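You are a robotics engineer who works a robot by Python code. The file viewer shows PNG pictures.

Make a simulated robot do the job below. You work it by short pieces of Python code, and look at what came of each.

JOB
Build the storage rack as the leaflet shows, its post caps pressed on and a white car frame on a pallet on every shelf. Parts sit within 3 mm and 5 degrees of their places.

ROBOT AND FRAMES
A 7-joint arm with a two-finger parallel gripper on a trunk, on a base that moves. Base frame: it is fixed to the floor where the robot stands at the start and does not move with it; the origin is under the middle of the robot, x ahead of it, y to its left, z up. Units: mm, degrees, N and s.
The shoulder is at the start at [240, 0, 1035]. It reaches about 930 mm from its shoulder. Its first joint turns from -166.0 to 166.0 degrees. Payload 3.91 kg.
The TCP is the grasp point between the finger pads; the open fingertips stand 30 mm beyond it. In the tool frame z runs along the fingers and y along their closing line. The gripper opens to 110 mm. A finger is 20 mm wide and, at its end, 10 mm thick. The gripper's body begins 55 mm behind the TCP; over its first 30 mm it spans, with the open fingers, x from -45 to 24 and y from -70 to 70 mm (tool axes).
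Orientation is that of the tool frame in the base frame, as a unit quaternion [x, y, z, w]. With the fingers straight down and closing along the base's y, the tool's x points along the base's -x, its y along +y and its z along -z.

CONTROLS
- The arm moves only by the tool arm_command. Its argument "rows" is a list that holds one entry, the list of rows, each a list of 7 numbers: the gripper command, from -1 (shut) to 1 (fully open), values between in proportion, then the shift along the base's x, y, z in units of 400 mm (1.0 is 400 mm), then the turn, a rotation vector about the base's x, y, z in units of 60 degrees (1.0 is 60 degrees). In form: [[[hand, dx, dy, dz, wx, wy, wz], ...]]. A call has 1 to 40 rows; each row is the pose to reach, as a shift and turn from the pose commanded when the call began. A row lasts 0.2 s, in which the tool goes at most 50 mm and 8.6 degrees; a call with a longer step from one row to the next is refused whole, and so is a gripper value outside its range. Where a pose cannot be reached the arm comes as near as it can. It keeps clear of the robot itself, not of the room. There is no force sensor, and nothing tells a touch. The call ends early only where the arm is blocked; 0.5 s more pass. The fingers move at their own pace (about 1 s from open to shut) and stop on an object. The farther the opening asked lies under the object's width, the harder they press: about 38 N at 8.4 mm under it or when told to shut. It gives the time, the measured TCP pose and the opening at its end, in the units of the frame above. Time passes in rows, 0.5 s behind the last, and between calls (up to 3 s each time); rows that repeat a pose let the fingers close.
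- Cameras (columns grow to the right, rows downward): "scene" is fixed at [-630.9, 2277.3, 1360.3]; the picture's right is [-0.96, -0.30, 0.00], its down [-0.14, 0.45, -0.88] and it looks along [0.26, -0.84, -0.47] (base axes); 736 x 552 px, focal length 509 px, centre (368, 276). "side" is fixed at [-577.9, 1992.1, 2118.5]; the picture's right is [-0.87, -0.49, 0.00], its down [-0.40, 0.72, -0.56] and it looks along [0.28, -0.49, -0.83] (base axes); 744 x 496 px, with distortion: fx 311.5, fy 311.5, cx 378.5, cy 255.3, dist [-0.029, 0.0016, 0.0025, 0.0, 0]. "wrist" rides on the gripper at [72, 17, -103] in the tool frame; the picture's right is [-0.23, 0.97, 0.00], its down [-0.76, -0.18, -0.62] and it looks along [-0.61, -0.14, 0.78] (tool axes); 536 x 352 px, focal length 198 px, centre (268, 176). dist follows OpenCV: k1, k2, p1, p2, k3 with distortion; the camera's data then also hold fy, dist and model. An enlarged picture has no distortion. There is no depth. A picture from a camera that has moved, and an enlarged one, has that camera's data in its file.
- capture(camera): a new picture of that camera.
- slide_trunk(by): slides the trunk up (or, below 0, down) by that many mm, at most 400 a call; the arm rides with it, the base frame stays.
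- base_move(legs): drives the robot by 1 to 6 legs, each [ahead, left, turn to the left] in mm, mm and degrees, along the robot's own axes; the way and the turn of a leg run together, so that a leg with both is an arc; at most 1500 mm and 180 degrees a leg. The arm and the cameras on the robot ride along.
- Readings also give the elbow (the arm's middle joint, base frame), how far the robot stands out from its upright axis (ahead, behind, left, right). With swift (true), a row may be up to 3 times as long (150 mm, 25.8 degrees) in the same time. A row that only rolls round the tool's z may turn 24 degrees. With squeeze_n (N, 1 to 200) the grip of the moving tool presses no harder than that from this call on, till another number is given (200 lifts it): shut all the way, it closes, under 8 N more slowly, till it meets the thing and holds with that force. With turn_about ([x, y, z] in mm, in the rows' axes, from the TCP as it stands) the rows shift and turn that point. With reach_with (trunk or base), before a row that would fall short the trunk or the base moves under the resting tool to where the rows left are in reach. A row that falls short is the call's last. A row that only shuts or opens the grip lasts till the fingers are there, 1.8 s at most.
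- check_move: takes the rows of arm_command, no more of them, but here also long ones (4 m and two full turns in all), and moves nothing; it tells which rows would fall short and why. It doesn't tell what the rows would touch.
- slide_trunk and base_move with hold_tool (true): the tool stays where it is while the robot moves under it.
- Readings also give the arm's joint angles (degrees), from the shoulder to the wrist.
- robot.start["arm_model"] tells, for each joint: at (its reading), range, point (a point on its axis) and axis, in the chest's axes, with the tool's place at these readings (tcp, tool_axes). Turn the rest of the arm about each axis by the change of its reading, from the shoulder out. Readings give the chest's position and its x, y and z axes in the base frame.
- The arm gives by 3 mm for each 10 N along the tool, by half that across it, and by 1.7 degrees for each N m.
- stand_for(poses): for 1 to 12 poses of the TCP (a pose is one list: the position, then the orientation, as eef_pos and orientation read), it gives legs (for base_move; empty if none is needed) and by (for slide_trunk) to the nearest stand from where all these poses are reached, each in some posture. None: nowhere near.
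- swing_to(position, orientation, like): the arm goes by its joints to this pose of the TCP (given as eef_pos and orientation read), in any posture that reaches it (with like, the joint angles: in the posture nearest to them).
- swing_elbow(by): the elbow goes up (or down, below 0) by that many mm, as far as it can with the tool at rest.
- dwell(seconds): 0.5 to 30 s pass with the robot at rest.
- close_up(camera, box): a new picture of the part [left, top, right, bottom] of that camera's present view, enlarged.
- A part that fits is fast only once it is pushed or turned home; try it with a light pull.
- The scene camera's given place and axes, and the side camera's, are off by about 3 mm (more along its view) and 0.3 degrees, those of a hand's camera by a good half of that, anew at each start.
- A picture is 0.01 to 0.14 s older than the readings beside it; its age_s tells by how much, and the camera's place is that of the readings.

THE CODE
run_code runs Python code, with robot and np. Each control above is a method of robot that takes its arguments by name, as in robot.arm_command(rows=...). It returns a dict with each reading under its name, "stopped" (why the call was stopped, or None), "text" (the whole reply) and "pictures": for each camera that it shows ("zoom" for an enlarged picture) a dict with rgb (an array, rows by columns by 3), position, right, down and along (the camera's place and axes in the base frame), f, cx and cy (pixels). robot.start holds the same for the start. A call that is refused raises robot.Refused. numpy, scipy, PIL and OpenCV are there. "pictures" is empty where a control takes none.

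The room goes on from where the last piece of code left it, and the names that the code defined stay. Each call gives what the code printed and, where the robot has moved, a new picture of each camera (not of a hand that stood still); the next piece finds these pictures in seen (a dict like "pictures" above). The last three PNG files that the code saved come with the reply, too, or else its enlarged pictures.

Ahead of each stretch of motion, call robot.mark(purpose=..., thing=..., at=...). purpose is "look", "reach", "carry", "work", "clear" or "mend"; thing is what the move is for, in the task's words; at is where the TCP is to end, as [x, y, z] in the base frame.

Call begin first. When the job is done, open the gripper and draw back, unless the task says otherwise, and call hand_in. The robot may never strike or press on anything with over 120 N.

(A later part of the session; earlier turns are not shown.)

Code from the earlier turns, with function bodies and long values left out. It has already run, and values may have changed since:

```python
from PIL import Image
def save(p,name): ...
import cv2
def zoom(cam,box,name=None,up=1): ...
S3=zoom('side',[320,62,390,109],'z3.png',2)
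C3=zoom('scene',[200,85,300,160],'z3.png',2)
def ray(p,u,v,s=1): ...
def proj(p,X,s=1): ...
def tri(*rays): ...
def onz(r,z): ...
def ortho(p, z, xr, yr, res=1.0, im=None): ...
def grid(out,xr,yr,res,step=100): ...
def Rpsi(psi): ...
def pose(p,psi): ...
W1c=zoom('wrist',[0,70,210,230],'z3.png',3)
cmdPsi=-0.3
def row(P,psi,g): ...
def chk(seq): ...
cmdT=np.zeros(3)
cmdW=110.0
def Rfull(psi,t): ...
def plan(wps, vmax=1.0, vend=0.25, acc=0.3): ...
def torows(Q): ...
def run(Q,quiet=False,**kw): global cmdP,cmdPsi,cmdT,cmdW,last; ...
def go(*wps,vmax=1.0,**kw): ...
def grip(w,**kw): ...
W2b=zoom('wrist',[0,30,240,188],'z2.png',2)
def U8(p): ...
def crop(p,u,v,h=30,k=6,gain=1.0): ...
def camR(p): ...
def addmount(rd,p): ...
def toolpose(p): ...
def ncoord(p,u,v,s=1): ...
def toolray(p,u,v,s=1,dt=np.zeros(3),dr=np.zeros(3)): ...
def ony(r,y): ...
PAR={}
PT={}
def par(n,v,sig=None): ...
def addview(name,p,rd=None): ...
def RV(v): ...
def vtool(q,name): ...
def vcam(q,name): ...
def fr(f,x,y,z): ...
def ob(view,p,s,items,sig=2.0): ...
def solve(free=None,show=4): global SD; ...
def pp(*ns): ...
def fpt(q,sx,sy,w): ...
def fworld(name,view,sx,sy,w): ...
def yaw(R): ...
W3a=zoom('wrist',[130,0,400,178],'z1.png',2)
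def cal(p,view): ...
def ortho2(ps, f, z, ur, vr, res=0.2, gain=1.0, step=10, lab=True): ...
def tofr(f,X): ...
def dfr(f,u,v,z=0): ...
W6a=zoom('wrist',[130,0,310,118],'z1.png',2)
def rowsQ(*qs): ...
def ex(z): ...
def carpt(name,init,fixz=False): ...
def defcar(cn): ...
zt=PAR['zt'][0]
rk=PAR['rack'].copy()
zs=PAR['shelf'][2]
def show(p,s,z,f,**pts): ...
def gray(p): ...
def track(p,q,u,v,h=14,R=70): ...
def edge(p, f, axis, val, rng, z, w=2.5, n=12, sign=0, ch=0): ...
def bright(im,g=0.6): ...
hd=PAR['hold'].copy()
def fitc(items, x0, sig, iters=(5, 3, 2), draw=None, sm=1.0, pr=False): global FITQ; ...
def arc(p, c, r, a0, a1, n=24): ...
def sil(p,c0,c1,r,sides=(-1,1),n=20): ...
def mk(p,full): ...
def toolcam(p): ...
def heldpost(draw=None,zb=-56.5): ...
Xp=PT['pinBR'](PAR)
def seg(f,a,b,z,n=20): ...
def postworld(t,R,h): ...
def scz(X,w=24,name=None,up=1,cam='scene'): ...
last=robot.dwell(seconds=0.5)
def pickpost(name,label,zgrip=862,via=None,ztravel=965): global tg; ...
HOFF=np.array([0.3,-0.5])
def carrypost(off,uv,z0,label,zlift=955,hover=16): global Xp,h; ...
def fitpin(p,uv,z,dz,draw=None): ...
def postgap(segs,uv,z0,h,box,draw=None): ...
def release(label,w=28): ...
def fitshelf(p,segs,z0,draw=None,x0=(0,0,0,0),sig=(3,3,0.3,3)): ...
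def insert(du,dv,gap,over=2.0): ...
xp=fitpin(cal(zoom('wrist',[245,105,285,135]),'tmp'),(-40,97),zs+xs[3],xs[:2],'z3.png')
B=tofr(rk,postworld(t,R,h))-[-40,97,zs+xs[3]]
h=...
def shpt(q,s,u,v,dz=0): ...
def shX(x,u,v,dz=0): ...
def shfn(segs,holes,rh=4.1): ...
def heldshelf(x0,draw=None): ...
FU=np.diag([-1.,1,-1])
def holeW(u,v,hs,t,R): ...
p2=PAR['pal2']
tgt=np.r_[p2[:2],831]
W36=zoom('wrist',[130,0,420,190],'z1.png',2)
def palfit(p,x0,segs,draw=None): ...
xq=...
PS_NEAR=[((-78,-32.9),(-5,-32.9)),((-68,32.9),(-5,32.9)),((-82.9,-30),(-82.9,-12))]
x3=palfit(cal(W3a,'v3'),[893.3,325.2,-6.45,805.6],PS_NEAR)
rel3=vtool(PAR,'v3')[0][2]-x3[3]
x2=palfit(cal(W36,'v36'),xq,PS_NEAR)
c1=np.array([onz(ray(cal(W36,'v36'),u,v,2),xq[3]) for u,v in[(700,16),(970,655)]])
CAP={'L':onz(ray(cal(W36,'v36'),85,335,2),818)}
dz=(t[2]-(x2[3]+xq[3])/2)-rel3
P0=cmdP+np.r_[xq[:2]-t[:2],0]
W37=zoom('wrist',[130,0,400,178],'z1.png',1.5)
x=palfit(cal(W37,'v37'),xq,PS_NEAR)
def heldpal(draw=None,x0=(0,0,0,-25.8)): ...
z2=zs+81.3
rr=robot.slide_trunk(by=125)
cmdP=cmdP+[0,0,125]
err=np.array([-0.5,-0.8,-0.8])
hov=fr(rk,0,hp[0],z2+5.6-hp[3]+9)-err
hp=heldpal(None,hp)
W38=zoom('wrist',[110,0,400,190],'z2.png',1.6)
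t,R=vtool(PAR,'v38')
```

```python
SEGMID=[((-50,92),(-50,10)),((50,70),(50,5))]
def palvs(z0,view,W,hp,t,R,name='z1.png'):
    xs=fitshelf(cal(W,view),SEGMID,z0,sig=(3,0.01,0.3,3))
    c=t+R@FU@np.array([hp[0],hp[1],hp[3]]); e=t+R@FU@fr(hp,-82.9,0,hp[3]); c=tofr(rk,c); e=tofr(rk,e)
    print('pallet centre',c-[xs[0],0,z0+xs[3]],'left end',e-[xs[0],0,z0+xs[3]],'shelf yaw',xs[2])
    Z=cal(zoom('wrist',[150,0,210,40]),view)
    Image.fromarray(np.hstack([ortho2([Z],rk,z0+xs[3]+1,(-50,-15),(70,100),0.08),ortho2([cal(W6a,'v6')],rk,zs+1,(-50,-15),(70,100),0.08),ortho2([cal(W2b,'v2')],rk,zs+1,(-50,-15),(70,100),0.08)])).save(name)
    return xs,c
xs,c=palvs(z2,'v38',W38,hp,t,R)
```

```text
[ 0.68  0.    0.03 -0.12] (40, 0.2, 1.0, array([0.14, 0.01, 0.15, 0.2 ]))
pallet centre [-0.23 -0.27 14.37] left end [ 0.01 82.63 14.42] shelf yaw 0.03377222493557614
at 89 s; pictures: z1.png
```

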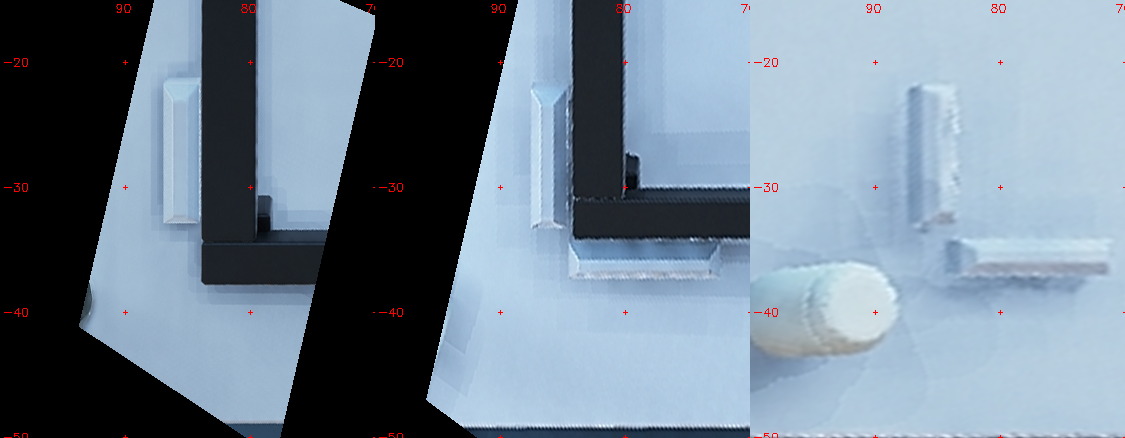

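```python
P0=cmdP+dfr(rk,0.2,0.3)
go(dict(P=P0+[0,0,-4],psi=cmdPsi+0.15,r=2,v=0.15),dict(P=P0+[0,0,-10.0],v=0.08))
W39=zoom('wrist',[110,0,400,190]); addview('v39',W39,last); t,R=vtool(PAR,'v39'); hp=heldpal(None,hp); xs,c=palvs(z2,'v39',W39,hp,t,R)
par('carB',[1000,-300,84]); par('carC',[815,-285,84]); defcar('carB'); defcar('carC')
ob('side',S3,2,dict(carB_fbF=(486,320),carB_sfF=(549,347),carB_srF=(677,394),carB_ftF=(484,264),carB_ftN=(573,210),carC_sfF=(919,472),carC_srF=(1057,518),carC_fbF=(848,446),carC_ftN=(927,333)),2.5)
ob('scene',C3,2,dict(carB_fbF=(220,490),carB_sfF=(295,500),carB_srF=(443,512),carB_ftF=(217,428),carC_fbF=(637,528),carC_sfF=(719,540),carC_srF=(877,549),carC_ftF=(633,465)),2.5)
ob('v1',W1c,3,dict(carC_sfF=(303,556),carC_srF=(150,409),carC_fbF=(372,629),carB_sfF=(624,876),carB_srF=(527,776),carB_fbF=(665,924)),3)
solve(free=['carB','carC']); pp('carB','carC')
for cn in('carB','carC'):
    c_=PAR[cn]; g=fr(c_,0,-2.5,831)
    print(cn,g,chk([(cmdP+[0,0,60],-96),(g+[0,0,120],c_[2]-90),(g,c_[2]-90)]),'|',chk([(cmdP+[0,0,60],-96),(g+[0,0,120],c_[2]-270),(g,c_[2]-270),(g+[0,0,140],c_[2]-270),(fr(rk,0,0,980),-276.4),(fr(rk,0,0,933),-276.4)]))
```

```text
t=90.1 n=3 cmd [845.34 153.69 927.27] psi -96.25 | err [-0.94 -1.59  0.53] rot [-0.15  0.17 -0.07] w=65.5 elbow [681.0, -168.7, 1162.5] j [66.2, 91.1, -95.1, 134.7, -92.7, 85.7, -15.2] 
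[ -0.59  -0.02  -0.25 -25.18] (56, 0.18, 1.0, array([0.07, 0.12, 0.14, 0.18]))
[ 0.1  -0.   -0.01  0.02] (40, 0.15, 1.0, array([0.13, 0.01, 0.14, 0.17]))
pallet centre [ 0.47 -0.42  6.69] left end [ 0.78 82.48  6.46] shelf yaw -0.010923903828474718
rms 0.77 [('scene', 'shelfFL', 4.8), ('v2', 'shelfFL', 3.0), ('side', 'shelfFL', 2.9), ('scene', 'carC_sfF', 2.7)]
carB [ 987.72 -306.76   83.09] +- [0.57 0.82 0.56]
carC [ 801.22 -294.72   86.43] +- [0.49 0.75 0.52]
carB [ 990.2  -307.06  831.  ] would fall short: row 2, 3 (row 2: joint 7 at its end (1 is at the shoulder); short by 40.0 mm and 7.0 degrees; another posture of the arm reaches the last pose; with reach_with the robot looks for a place from which the rows are in reach) | every row is in reach
carC [ 803.72 -294.87  831.  ] would fall short: row 2, 3 (row 2: joint 7 at its end (1 is at the shoulder); short by 34.0 mm and 7.0 degrees; another posture of the arm reaches the last pose; with reach_with the robot looks for a place from which the rows are in reach) | every row is in reach
at 90 s; pictures: scene, wrist, side, z1.png
```

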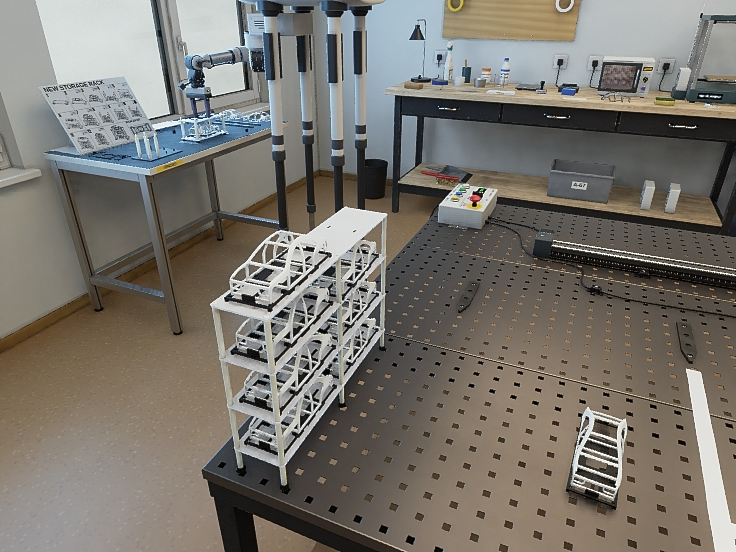

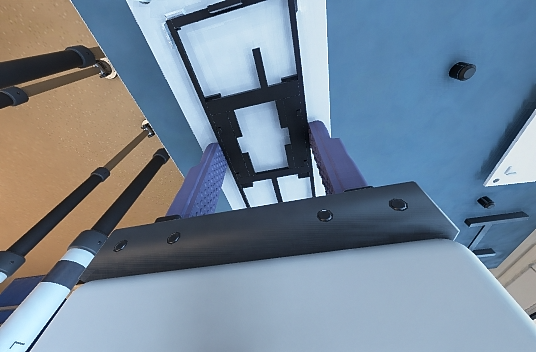

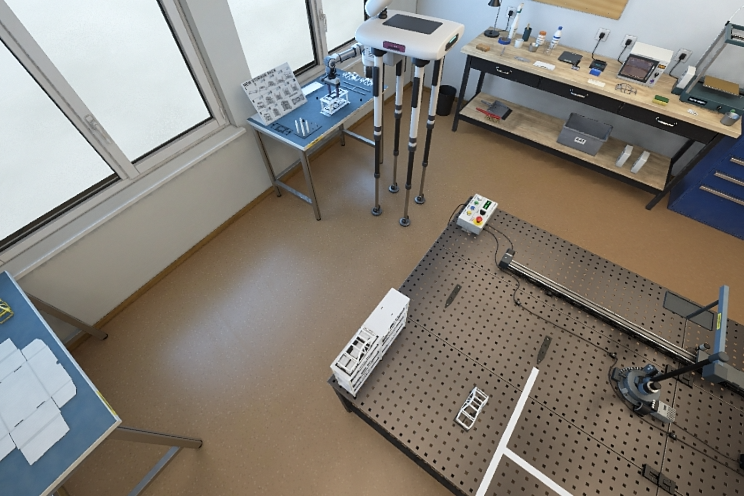

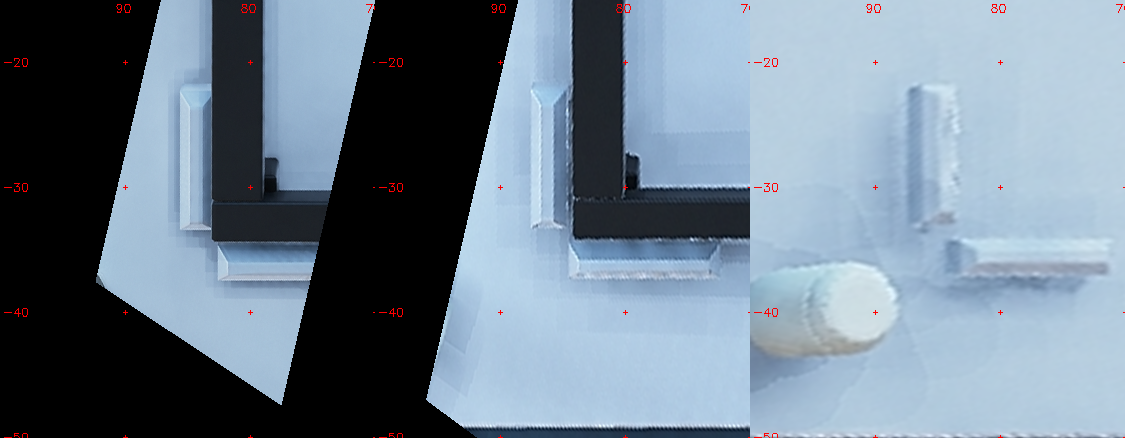

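```python
P0=cmdP+dfr(rk,-0.5,-0.7,-1.2)
run(rowsQ((P0,0),(P0,0),(P0,80)))
cB=PAR['carB'].copy(); g=fr(cB,0,-2.5,831)
robot.mark(purpose='reach',thing='second car frame',at=list(map(float,g)))
go(dict(P=cmdP+[0,0,45],r=18,v=0.7),dict(P=np.r_[g[:2],965],psi=cB[2]-270,w=82,r=40),dict(P=np.r_[g[:2],908],v=0.5,r=2),dict(P=np.r_[g[:2],902],v=0.08))
W40=zoom('wrist',[150,0,420,200]); addview('v40',W40,last); t,R=vtool(PAR,'v40'); print(t-cmdP)
w40=[cal(W40,'v40'),cal(zoom('wrist',[180,10,340,115]),'v40'),cal(zoom('wrist',[190,90,350,195]),'v40')]
Image.fromarray(ortho2(w40,cB,zt+2,(-45,45),(-100,100),0.18)).save('z1.png')
Z40=scz(fr(rk,0,0,890),56,'z2.png',1.3)
```

```text
t=91.2 n=3 cmd [844.77 153.05 926.07] psi -96.25 | err [-0.37 -1.05  1.03] rot [ 0.08 -0.09 -0.07] w=80.1 elbow [678.9, -170.0, 1162.9] j [66.4, 91.1, -95.2, 135.0, -92.9, 85.6, -15.3] 
t=94.9 n=17 cmd [ 990.2  -307.06  902.  ] psi -186.91 | err [-0.6  -2.14 -0.5 ] rot [-0.11  0.12  0.03] w=81.5 elbow [653.6, -180.3, 1140.5] j [70.9, 88.2, -95.7, 55.8, -88.5, 84.5, -8.3] 
[-0.24 -2.76 -1.01]
at 95 s; pictures: scene, wrist, side, z1.png, z2.png
```

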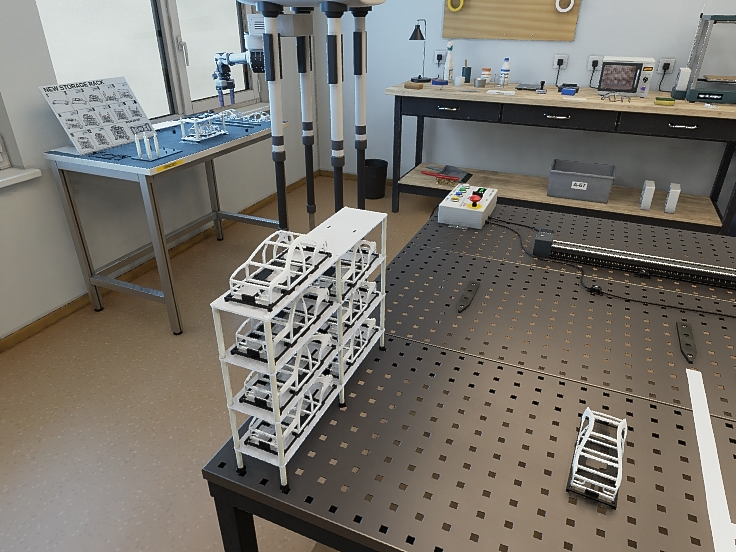

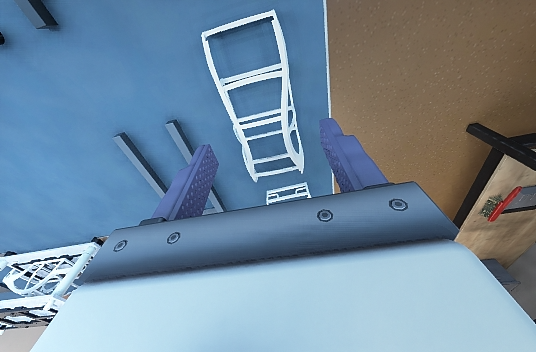

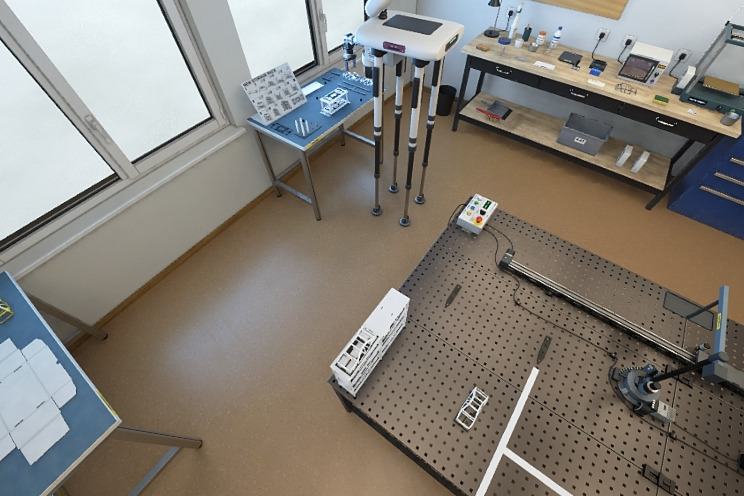

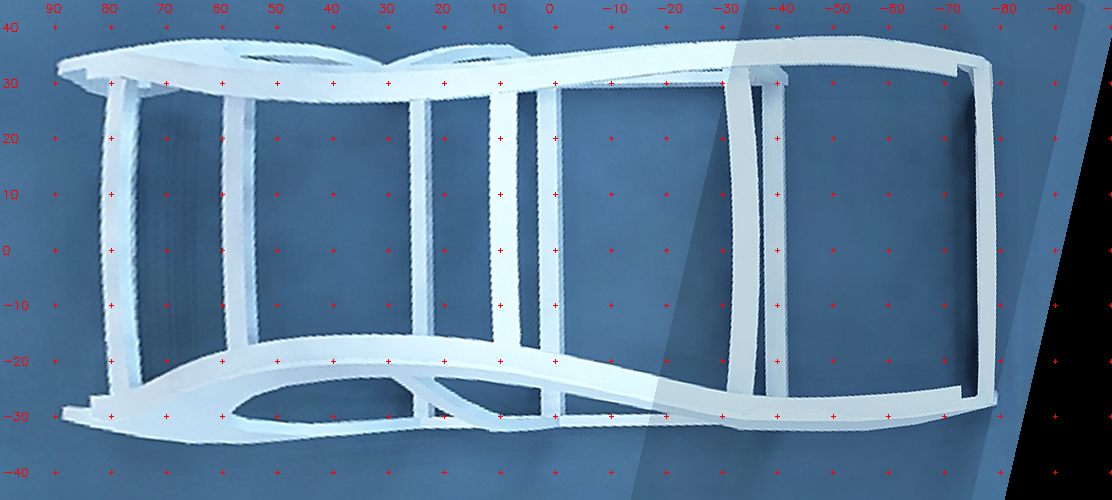

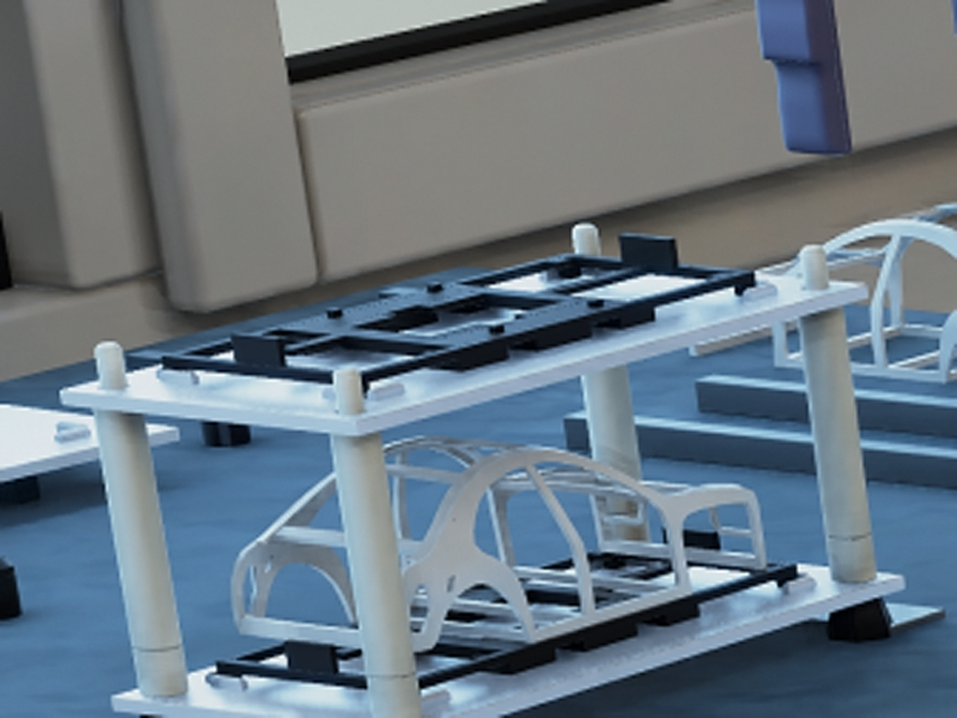

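```python
print([proj(Z40,fr(rk,u,v,z),1.3) for u,v,z in[(32.9,82.9,z2+5.6),(-32.9,-82.9,z2+5.6),(50,107.1,z2),(-50,-107.1,z2)]])
err=np.array([-0.2,-2.0,-0.4]); g=fr(cB,-0.3,-2.3,831.2)
go(dict(P=np.r_[(g-err)[:2],885],w=77,r=8,v=0.5),dict(P=g-err+[0,0,5],v=0.45,r=2),dict(P=g-err,v=0.08))
W41=zoom('wrist',[130,0,400,200]); addview('v41',W41,last); t,R=vtool(PAR,'v41'); print(tofr(cB,t)); hold_h=t[2]-zt
assert abs(tofr(cB,t)[0])<3 and 29.5<hold_h<32.8
grip(0,squeeze_n=14); assert 60<last['gripper_width']<65
tgt=fr(rk,0,-0.3,z2+5.8+hold_h); err=np.array([-0.3,-1.0,-0.8])
robot.mark(purpose='carry',thing='second car frame',at=list(map(float,tgt)))
go(dict(P=cmdP+[0,0,30],r=10,v=0.5),dict(P=np.r_[cmdP[:2]+[-15,50],965],r=60),dict(P=np.r_[(tgt-err)[:2],968],psi=rk[2]-270,r=18),dict(P=tgt-err+[0,0,15],v=0.3,r=2),dict(P=tgt-err+[0,0,10],v=0.06))
W42=zoom('wrist',[130,0,400,200],'z1.png',2); addview('v42',W42,last); t,R=vtool(PAR,'v42'); print(tofr(rk,t))
w42=[cal(W42,'v42')]+[cal(zoom('wrist',b),'v42') for b in([150,0,250,66],[230,0,330,66],[195,95,285,154],[240,95,330,154])]
zc=t[2]-hold_h
Image.fromarray(bright(np.vstack([ortho2(w42,rk,hh,(-40,40),(-95,50),0.14) for hh in(z2+5.8,zc+2)]),0.75)).save('z2.png')
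```

```text
[array([168.6 , 357.17]), array([762.17, 271.79]), array([ 58.78, 389.58]), array([868.5 , 282.47])]
t=96.3 n=5 cmd [ 990.16 -305.33  831.6 ] psi -186.91 | err [-0.56 -1.57 -1.4 ] rot [0.13 0.22 0.03] w=77.4 elbow [660.3, -173.5, 1104.0] j [69.4, 82.7, -98.4, 52.6, -90.8, 79.1, -9.6] 
[  0.01  -1.49 830.32]
t=98.2 n=1 cmd [ 990.16 -305.33  831.6 ] psi -186.91 | err [-0.46 -1.57 -1.5 ] rot [0.13 0.22 0.03] w=63.0 elbow [660.3, -173.5, 1104.0] j [69.4, 82.7, -98.4, 52.6, -90.8, 79.0, -9.6] 
t=102.2 n=18 cmd [844.94 153.88 943.62] psi -276.40 | err [ 0.36  0.32 -0.62] rot [-0.16  0.01  0.24] w=63.0 elbow [681.8, -158.3, 1210.8] j [65.7, 99.6, -95.3, 135.0, -86.9, 79.6, 164.5] 
[  0.19   1.19 942.97]
at 102 s; pictures: scene, wrist, side, z1.png, z2.png
```

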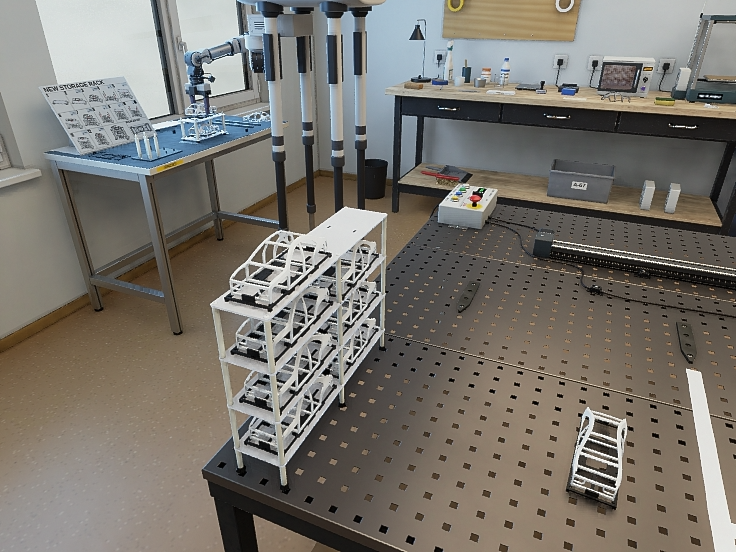

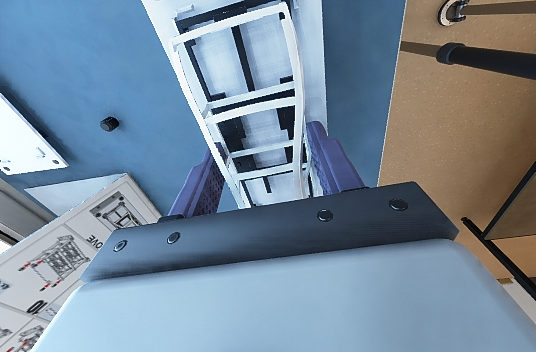

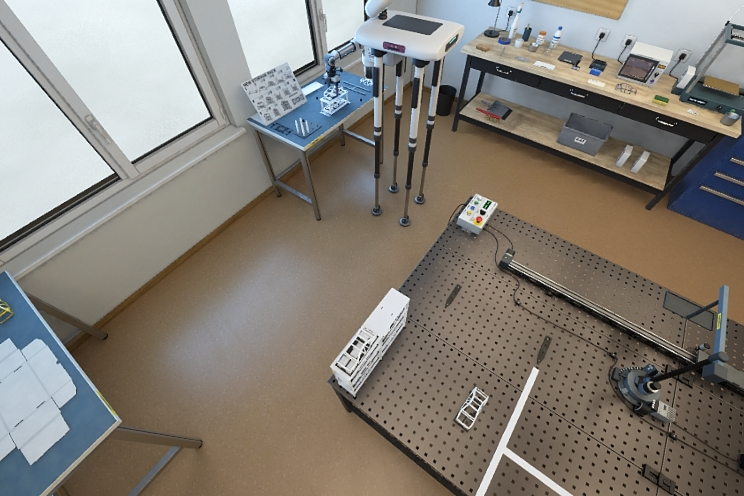

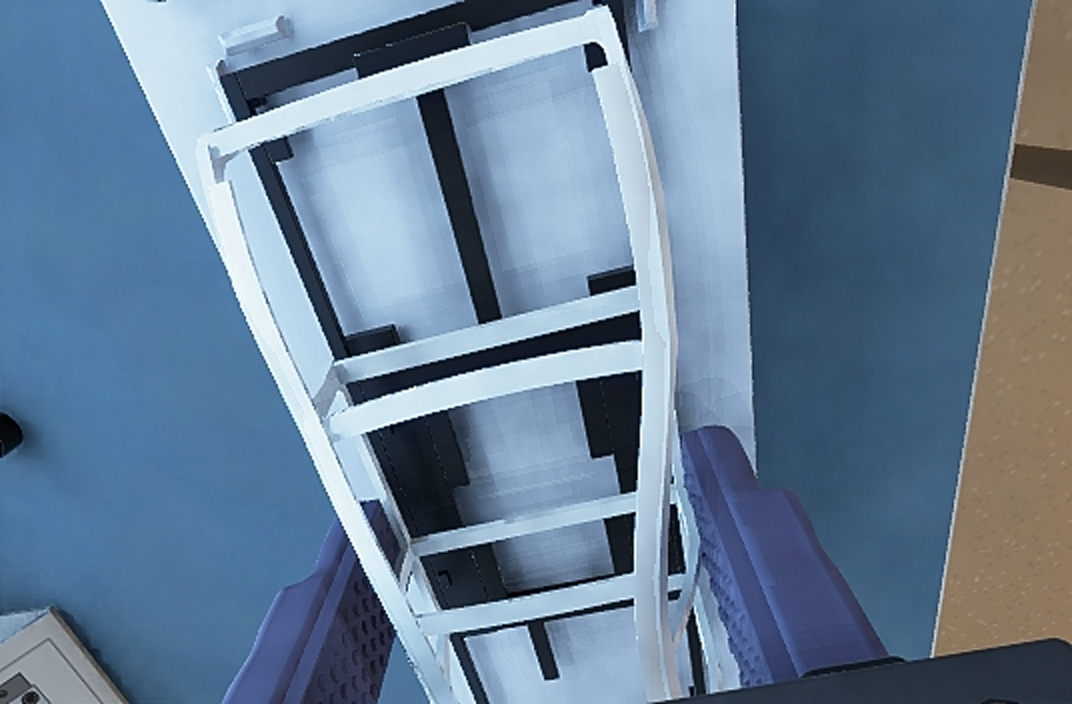

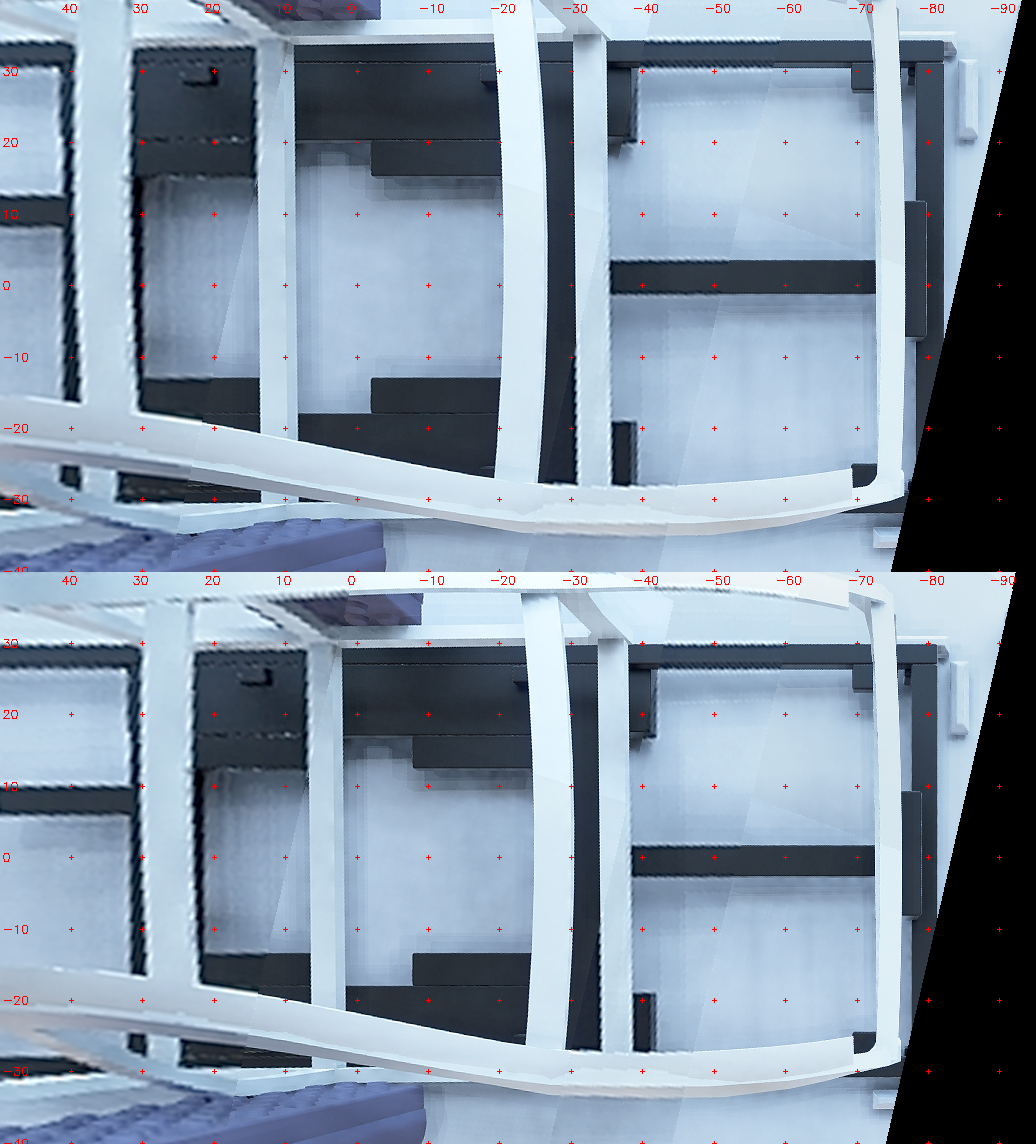

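```python
def carcheck(z0,name,pal=(1.0,0.6)):
    Z=scz(fr(rk,0,0,z0+15),34); im=cv2.resize(bright(U8(Z),0.7),None,fx=1.8,fy=1.8,interpolation=cv2.INTER_CUBIC)
    for u,v in[(-32.9,-82.9),(32.9,82.9),(-31.4,-36.4),(-31.4,30),(-28.5,-74.2),(31.4,30)]:
        a,b=proj(Z,fr(rk,u+pal[0],v+pal[1],z0+5.9),1.8); cv2.drawMarker(im,(int(a),int(b)),(255,0,0),cv2.MARKER_CROSS,14,1)
    Image.fromarray(im[250:750]).save(name)
P0=cmdP+dfr(rk,0.85,1.4)
go(dict(P=P0+[0,0,-3],r=1,v=0.1),dict(P=P0+[0,0,-10.4],v=0.06))
W43=zoom('wrist',[130,0,400,200]); addview('v43',W43,last); t,R=vtool(PAR,'v43'); print(tofr(rk,t))
print(fitshelf(cal(W42,'v42'),[((50,-92),(50,-70)),((-50,-70),(-50,-5))],z2,sig=(3,0.01,0.1,3)),fitshelf(cal(W43,'v43'),[((50,-92),(50,-75)),((-50,-70),(-50,-5))],z2,sig=(3,0.01,0.1,3)))
carcheck(z2,'z1.png')
```

```text
t=103.3 n=4 cmd [845.94 155.18 933.22] psi -276.40 | err [0.26 0.42 1.68] rot [-0.15  0.17  0.24] w=63.1 elbow [686.0, -157.3, 1207.6] j [65.2, 99.0, -96.8, 134.7, -88.3, 79.0, 164.6] 
[  1.71   1.99 934.55]
[-0.06  0.   -0.    0.11] (40, 0.16, 1.0, array([0.11, 0.01, 0.09, 0.22]))
[ 0.26 -0.    0.    0.48] (40, 0.16, 1.0, array([0.11, 0.01, 0.09, 0.2 ]))
[-0.06  0.   -0.    0.11] [ 0.26 -0.    0.    0.48]
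at 103 s; pictures: scene, wrist, side, z1.png
```

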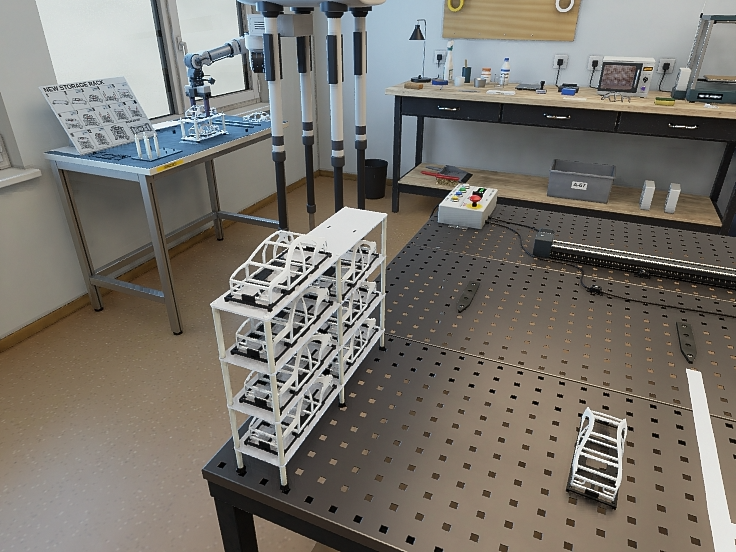

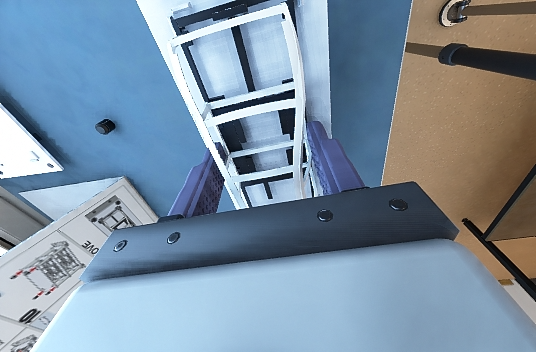

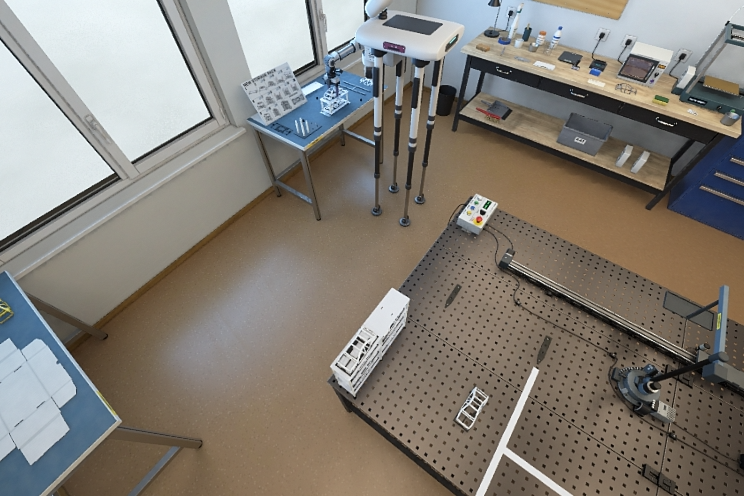

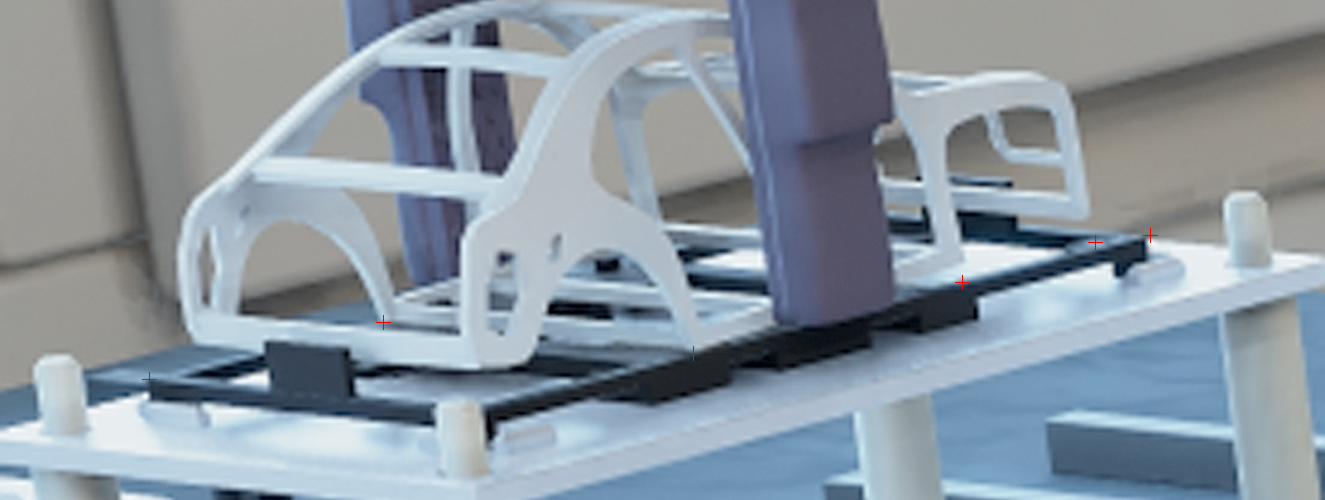

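```python
w43=[cal(W43,'v43')]+[cal(zoom('wrist',b),'v43') for b in([150,0,250,66],[230,0,330,66],[185,75,275,134],[250,70,340,129],[200,125,290,184],[255,125,345,184])]
Image.fromarray(bright(ortho2(w43,rk,z2+0.48+5.9+2,(-40,40),(-90,45),0.1),0.7)).save('z1.png')
print([track(W42,W43,u/2,v/2,h=10,R=12)[0] for u,v in[(600,25),(215,150),(340,370),(425,625),(640,440)]],[track(W41,W42,u/2,v/2,h=10,R=12)[0] for u,v in[(600,25),(215,150),(340,370),(425,625)]])
```

```text
Traceback (most recent call last):
  File "code65", line 4, in <module>
    print([track(W42,W43,u/2,v/2,h=10,R=12)[0] for u,v in[(600,25),(215,150),(340,370),(425,625),(640,440)]],[track(W41,W42,u/2,v/2,h=10,R=12)[0] for u,v in[(600,25),(215,150),(340,370),(425,625)]])
                                                                                                              ~~~~~^^^^^^^^^^^^^^^^^^^^^^^^^^^
  File "code30", line 7, in track
    return np.array([x0+i+sub(*m[j,i-1:i+2])-(u-h),y0+j+sub(*m[j-1:j+2,i])-v0]),float(m.max())
                          ~~~^^^^^^^^^^^^^^^
TypeError: track.<locals>.sub() missing 1 required positional argument: 'c'
at 103 s; pictures: z1.png
```

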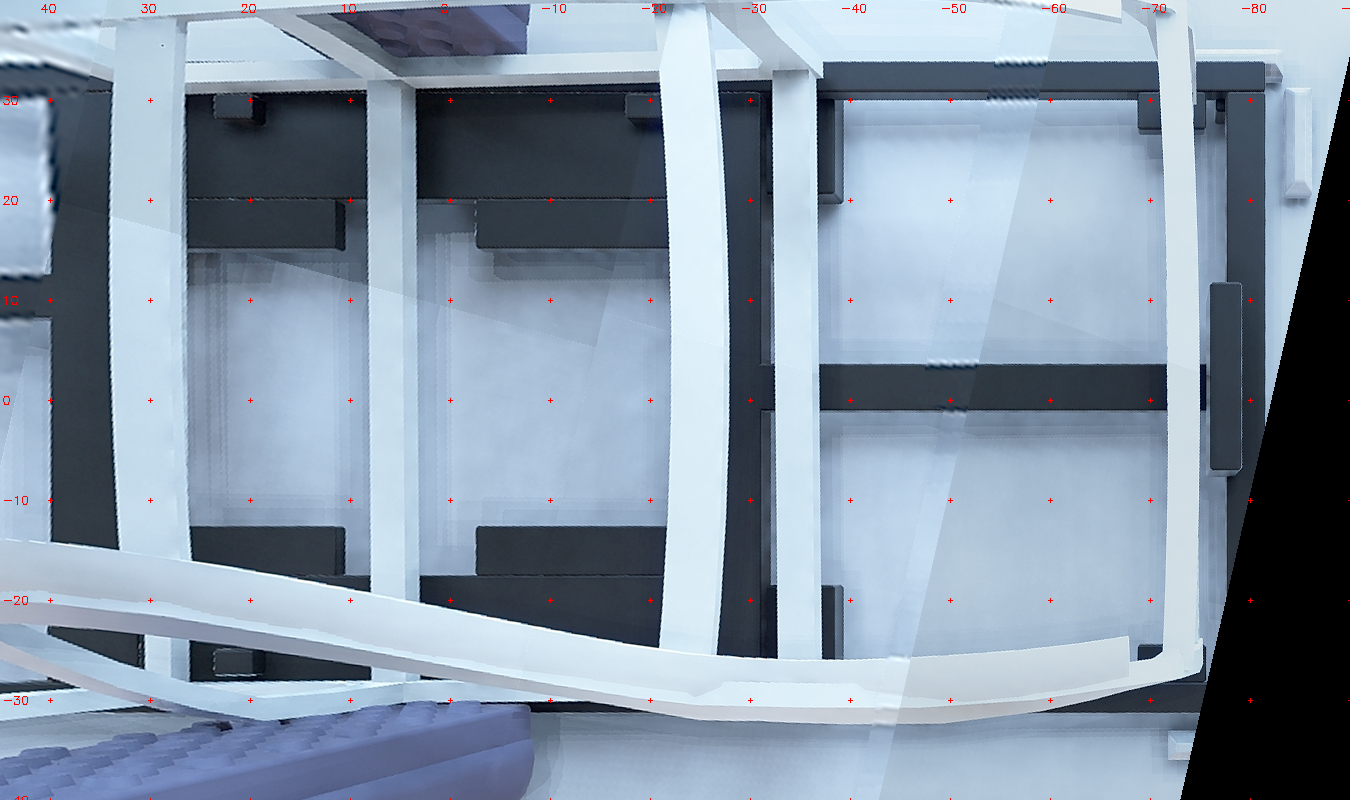

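```python
P0=cmdP+dfr(rk,-0.9,-0.2,-0.2); q=np.r_[P0,cmdPsi-0.45,cmdT,0]
run(np.array([q,q,q]))
carcheck(z2,'z1.png')
```

```text
t=104.1 n=3 cmd [845.03 155.08 933.02] psi -276.85 | err [ 0.57 -0.28 -0.32] rot [-0.08  0.09  0.37] w=63.0 elbow [686.4, -159.8, 1208.7] j [65.4, 99.0, -96.9, 134.8, -88.4, 78.8, 165.1]
at 104 s; pictures: scene, wrist, side, z1.png
```

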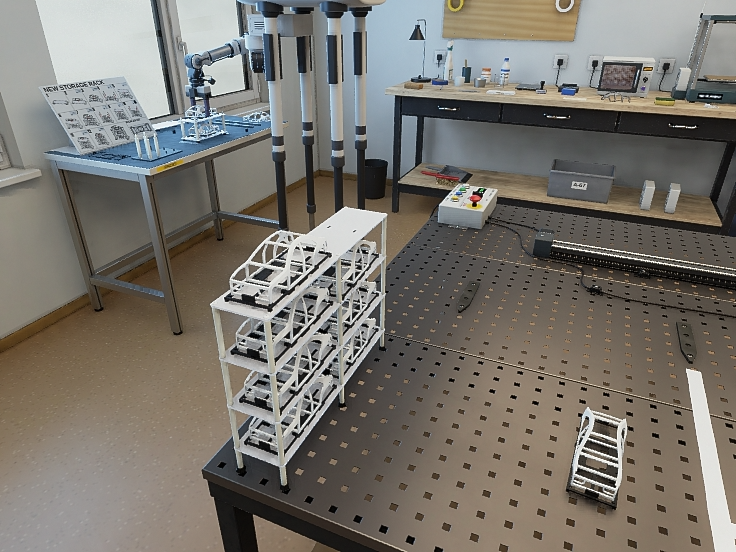

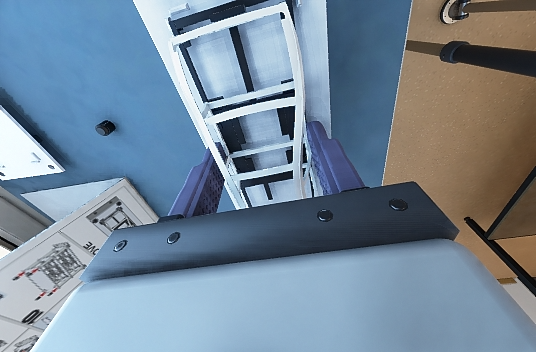

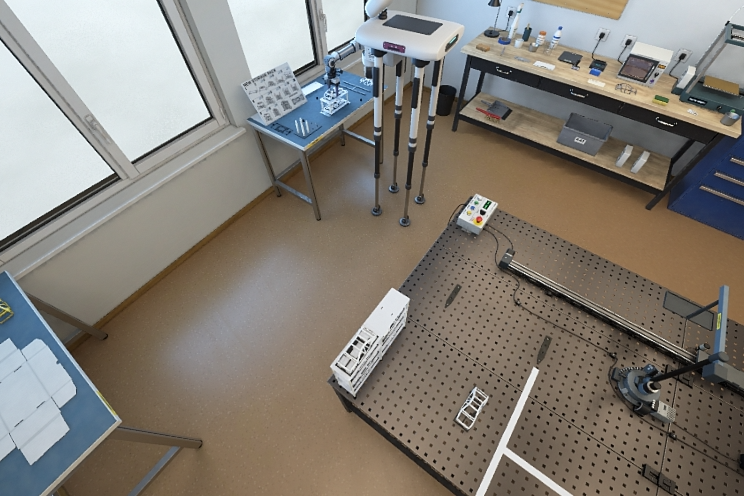

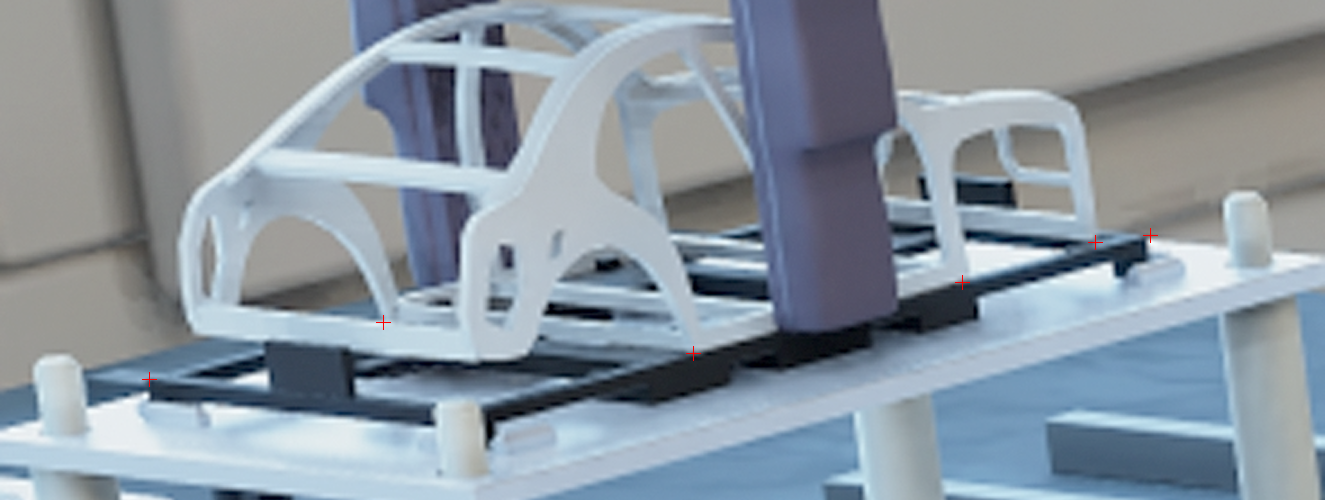

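```python
def pickpost(name,label,psi,zup,w=30,zgrip=862):
    X=PT[name](PAR)+np.r_[HOFF,0]; tgt=np.r_[X[:2],zgrip]; err=np.array([-0.3,-0.5,-0.3])
    robot.mark(purpose='reach',thing=label,at=list(map(float,tgt)))
    k=np.clip((330-cmdP[1])/(X[1]-cmdP[1]),0.25,0.7); mid=cmdP+(X-cmdP)*k
    go(dict(P=np.r_[cmdP[:2],zup],r=15,v=0.8),dict(P=np.r_[mid[:2],zup],psi=cmdPsi+(psi-cmdPsi)*k,w=cmdW+(w-cmdW)*k,r=60),dict(P=np.r_[X[:2],965],w=w,psi=psi,r=25),dict(P=tgt-err+[0,0,8],v=0.55,r=3),dict(P=tgt-err,v=0.1))
    W=zoom('wrist',[225,115,305,210]); addview('tmp',W,last); t,R=vtool(PAR,'tmp'); p=cal(W,'tmp')
    def fn(x):
        c=lambda z:np.array([x[0],x[1],z]); return sil(p,c(x[2]+3),c(x[2]+70),6.53)+[arc(p,c(x[2]),6.53,-75,75),arc(p,c(x[2]+77.8),6.23,-60,60)]
    x=fitc([(p,fn)],[X[0],X[1],805],[3,3,1],iters=(10,5,2),pr=True); off=tofr([0,0,hd[2]],x-t); print('   post - tcp (u,v,z)',off)
    assert FITQ[2]>0.8 and np.abs(off[:2]).max()<3.5
    return off
def carrypost(off,uv,z0,label,ztop,hover=16):
    global h,Xp
    P0=cmdP+dfr(hd,off[0]*0.9,off[1]*0.9)
    run(rowsQ((P0,cmdW),(P0,0)),squeeze_n=38)
    assert 10<last['gripper_width']<14.5
    h=heldpost(zb=off[2])
    Xp=fr(rk,uv[0],uv[1],z0+10.2); err=np.array([-0.3,-0.8,-0.8]); hov=Xp+dfr(rk,-h[1],h[0],hover-h[2])-err
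    robot.mark(purpose='carry',thing=label,at=[float(Xp[0]),float(Xp[1]),float(z0-h[2])])
    k=(cmdP[1]-330)/(cmdP[1]-hov[1]); mid=cmdP+(hov-cmdP)*k; ps=rk[2]-90
    go(dict(P=cmdP+[0,0,12],v=0.25,r=2),dict(P=np.r_[cmdP[:2],935],r=35),dict(P=np.r_[mid[:2],ztop],psi=cmdPsi+(ps-cmdPsi)*k,r=50),dict(P=np.r_[hov[:2],ztop],psi=ps,r=20),dict(P=hov+[0,0,5],v=0.5,r=2),dict(P=hov,v=0.06))
    h=heldpost(None,h[2])
HSEG={(40,-97):([((50,-50),(50,-100)),((-48,-107.1),(18,-107.1)),((-50,-80),(-50,-102))],[170,50,350,190]),
      (-40,-97):([((-50,-45),(-50,-92)),((-20,-107.1),(30,-107.1)),((50,-50),(50,-90))],[215,55,395,173]),
      (40,97):([((50,97),(50,104),-4),((-45,107.1),(45,107.1),-4),((-50,70),(-50,104))],[160,85,340,203]),
      (-40,97):([((-50,98),(-50,105)),((-45,107.1),(45,107.1),-4),((50,102),(50,106)),((50,40),(50,62))],[225,75,405,193])}
def aim(uv,z0):
    global B,xs,xp
    segs,box=HSEG[uv]; W=zoom('wrist',box); addview('tmp',W,last); t,R=vtool(PAR,'tmp')
    xs=fitshelf(cal(W,'tmp'),segs,z0,draw='z2.png',sig=(3,3,0.3,1.5))
    xp=fitpin(cal(zoom('wrist',[245,105,285,135]),'tmp'),uv,z0+xs[3],xs[:2],'z3.png')
    B=tofr(rk,postworld(t,R,h))-[uv[0],uv[1],z0+xs[3]]; print('post',B,'vs pin',B[:2]-xp,'vs edges',B[:2]-xs[:2])
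release('second car frame',78)
off=pickpost('postB2','fifth post',hd[2]-180,1010,w=28)
carrypost(off,(40,-97),z2,'fifth post',1033)
aim((40,-97),z2)
```

```text
t=104.9 n=1 cmd [845.03 155.08 933.02] psi -276.85 | err [ 2.27  0.12 -0.32] rot [-0.08  0.09  0.37] w=77.7 elbow [683.7, -159.3, 1207.2] j [65.4, 98.9, -97.0, 134.8, -88.6, 78.8, 165.1] 
t=109.3 n=19 cmd [881.15 517.07 862.3 ] psi -186.45 | err [ 0.55 -0.87 -1.  ] rot [-0.35 -0.1  -0.08] w=32.4 elbow [867.8, 165.2, 1141.8] j [2.8, 88.9, -102.1, 95.9, -92.4, 78.3, 99.7] 
[880.38 516.29 805.06] (87, 0.21, 0.99, array([0.14, 0.06, 0.2 ]))
   post - tcp (u,v,z) [ -1.04  -0.27 -55.9 ]
t=110.1 n=2 cmd [880.19 516.93 862.3 ] psi -186.45 | err [-0.29 -1.13 -1.6 ] rot [0.01 0.11 0.14] w=12.0 elbow [863.8, 159.2, 1142.7] j [3.0, 88.9, -102.0, 96.4, -92.4, 78.2, 99.8] 
[ -0.58  -0.08 -56.17  -0.28   0.11] (69, 0.17, 0.99, array([0.38, 0.12, 0.94, 0.28, 0.11]))
t=114.2 n=18 cmd [873.92  52.54 979.77] psi -96.40 | err [-0.42 -0.54 -2.07] rot [ 0.08 -0.09 -0.08] w=12.0 elbow [611.0, -197.9, 1153.6] j [78.2, 89.2, -84.9, 127.4, -87.5, 94.5, -34.5] 
[ -0.6   -0.09 -56.12  -0.32   0.12] (67, 0.19, 0.97, array([0.34, 0.12, 0.84, 0.25, 0.11]))
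[ 0.03  0.43  0.01 -0.52] (60, 0.14, 1.0, array([0.24, 0.18, 0.18, 0.27]))
[-0.36  0.84] (34, 0.49, 0.76, array([0.04, 0.06]))
post [-0.39  0.15 26.43] vs pin [-0.03 -0.69] vs edges [-0.42 -0.28]
at 114 s; pictures: scene, wrist, side, z2.png, z3.png
```

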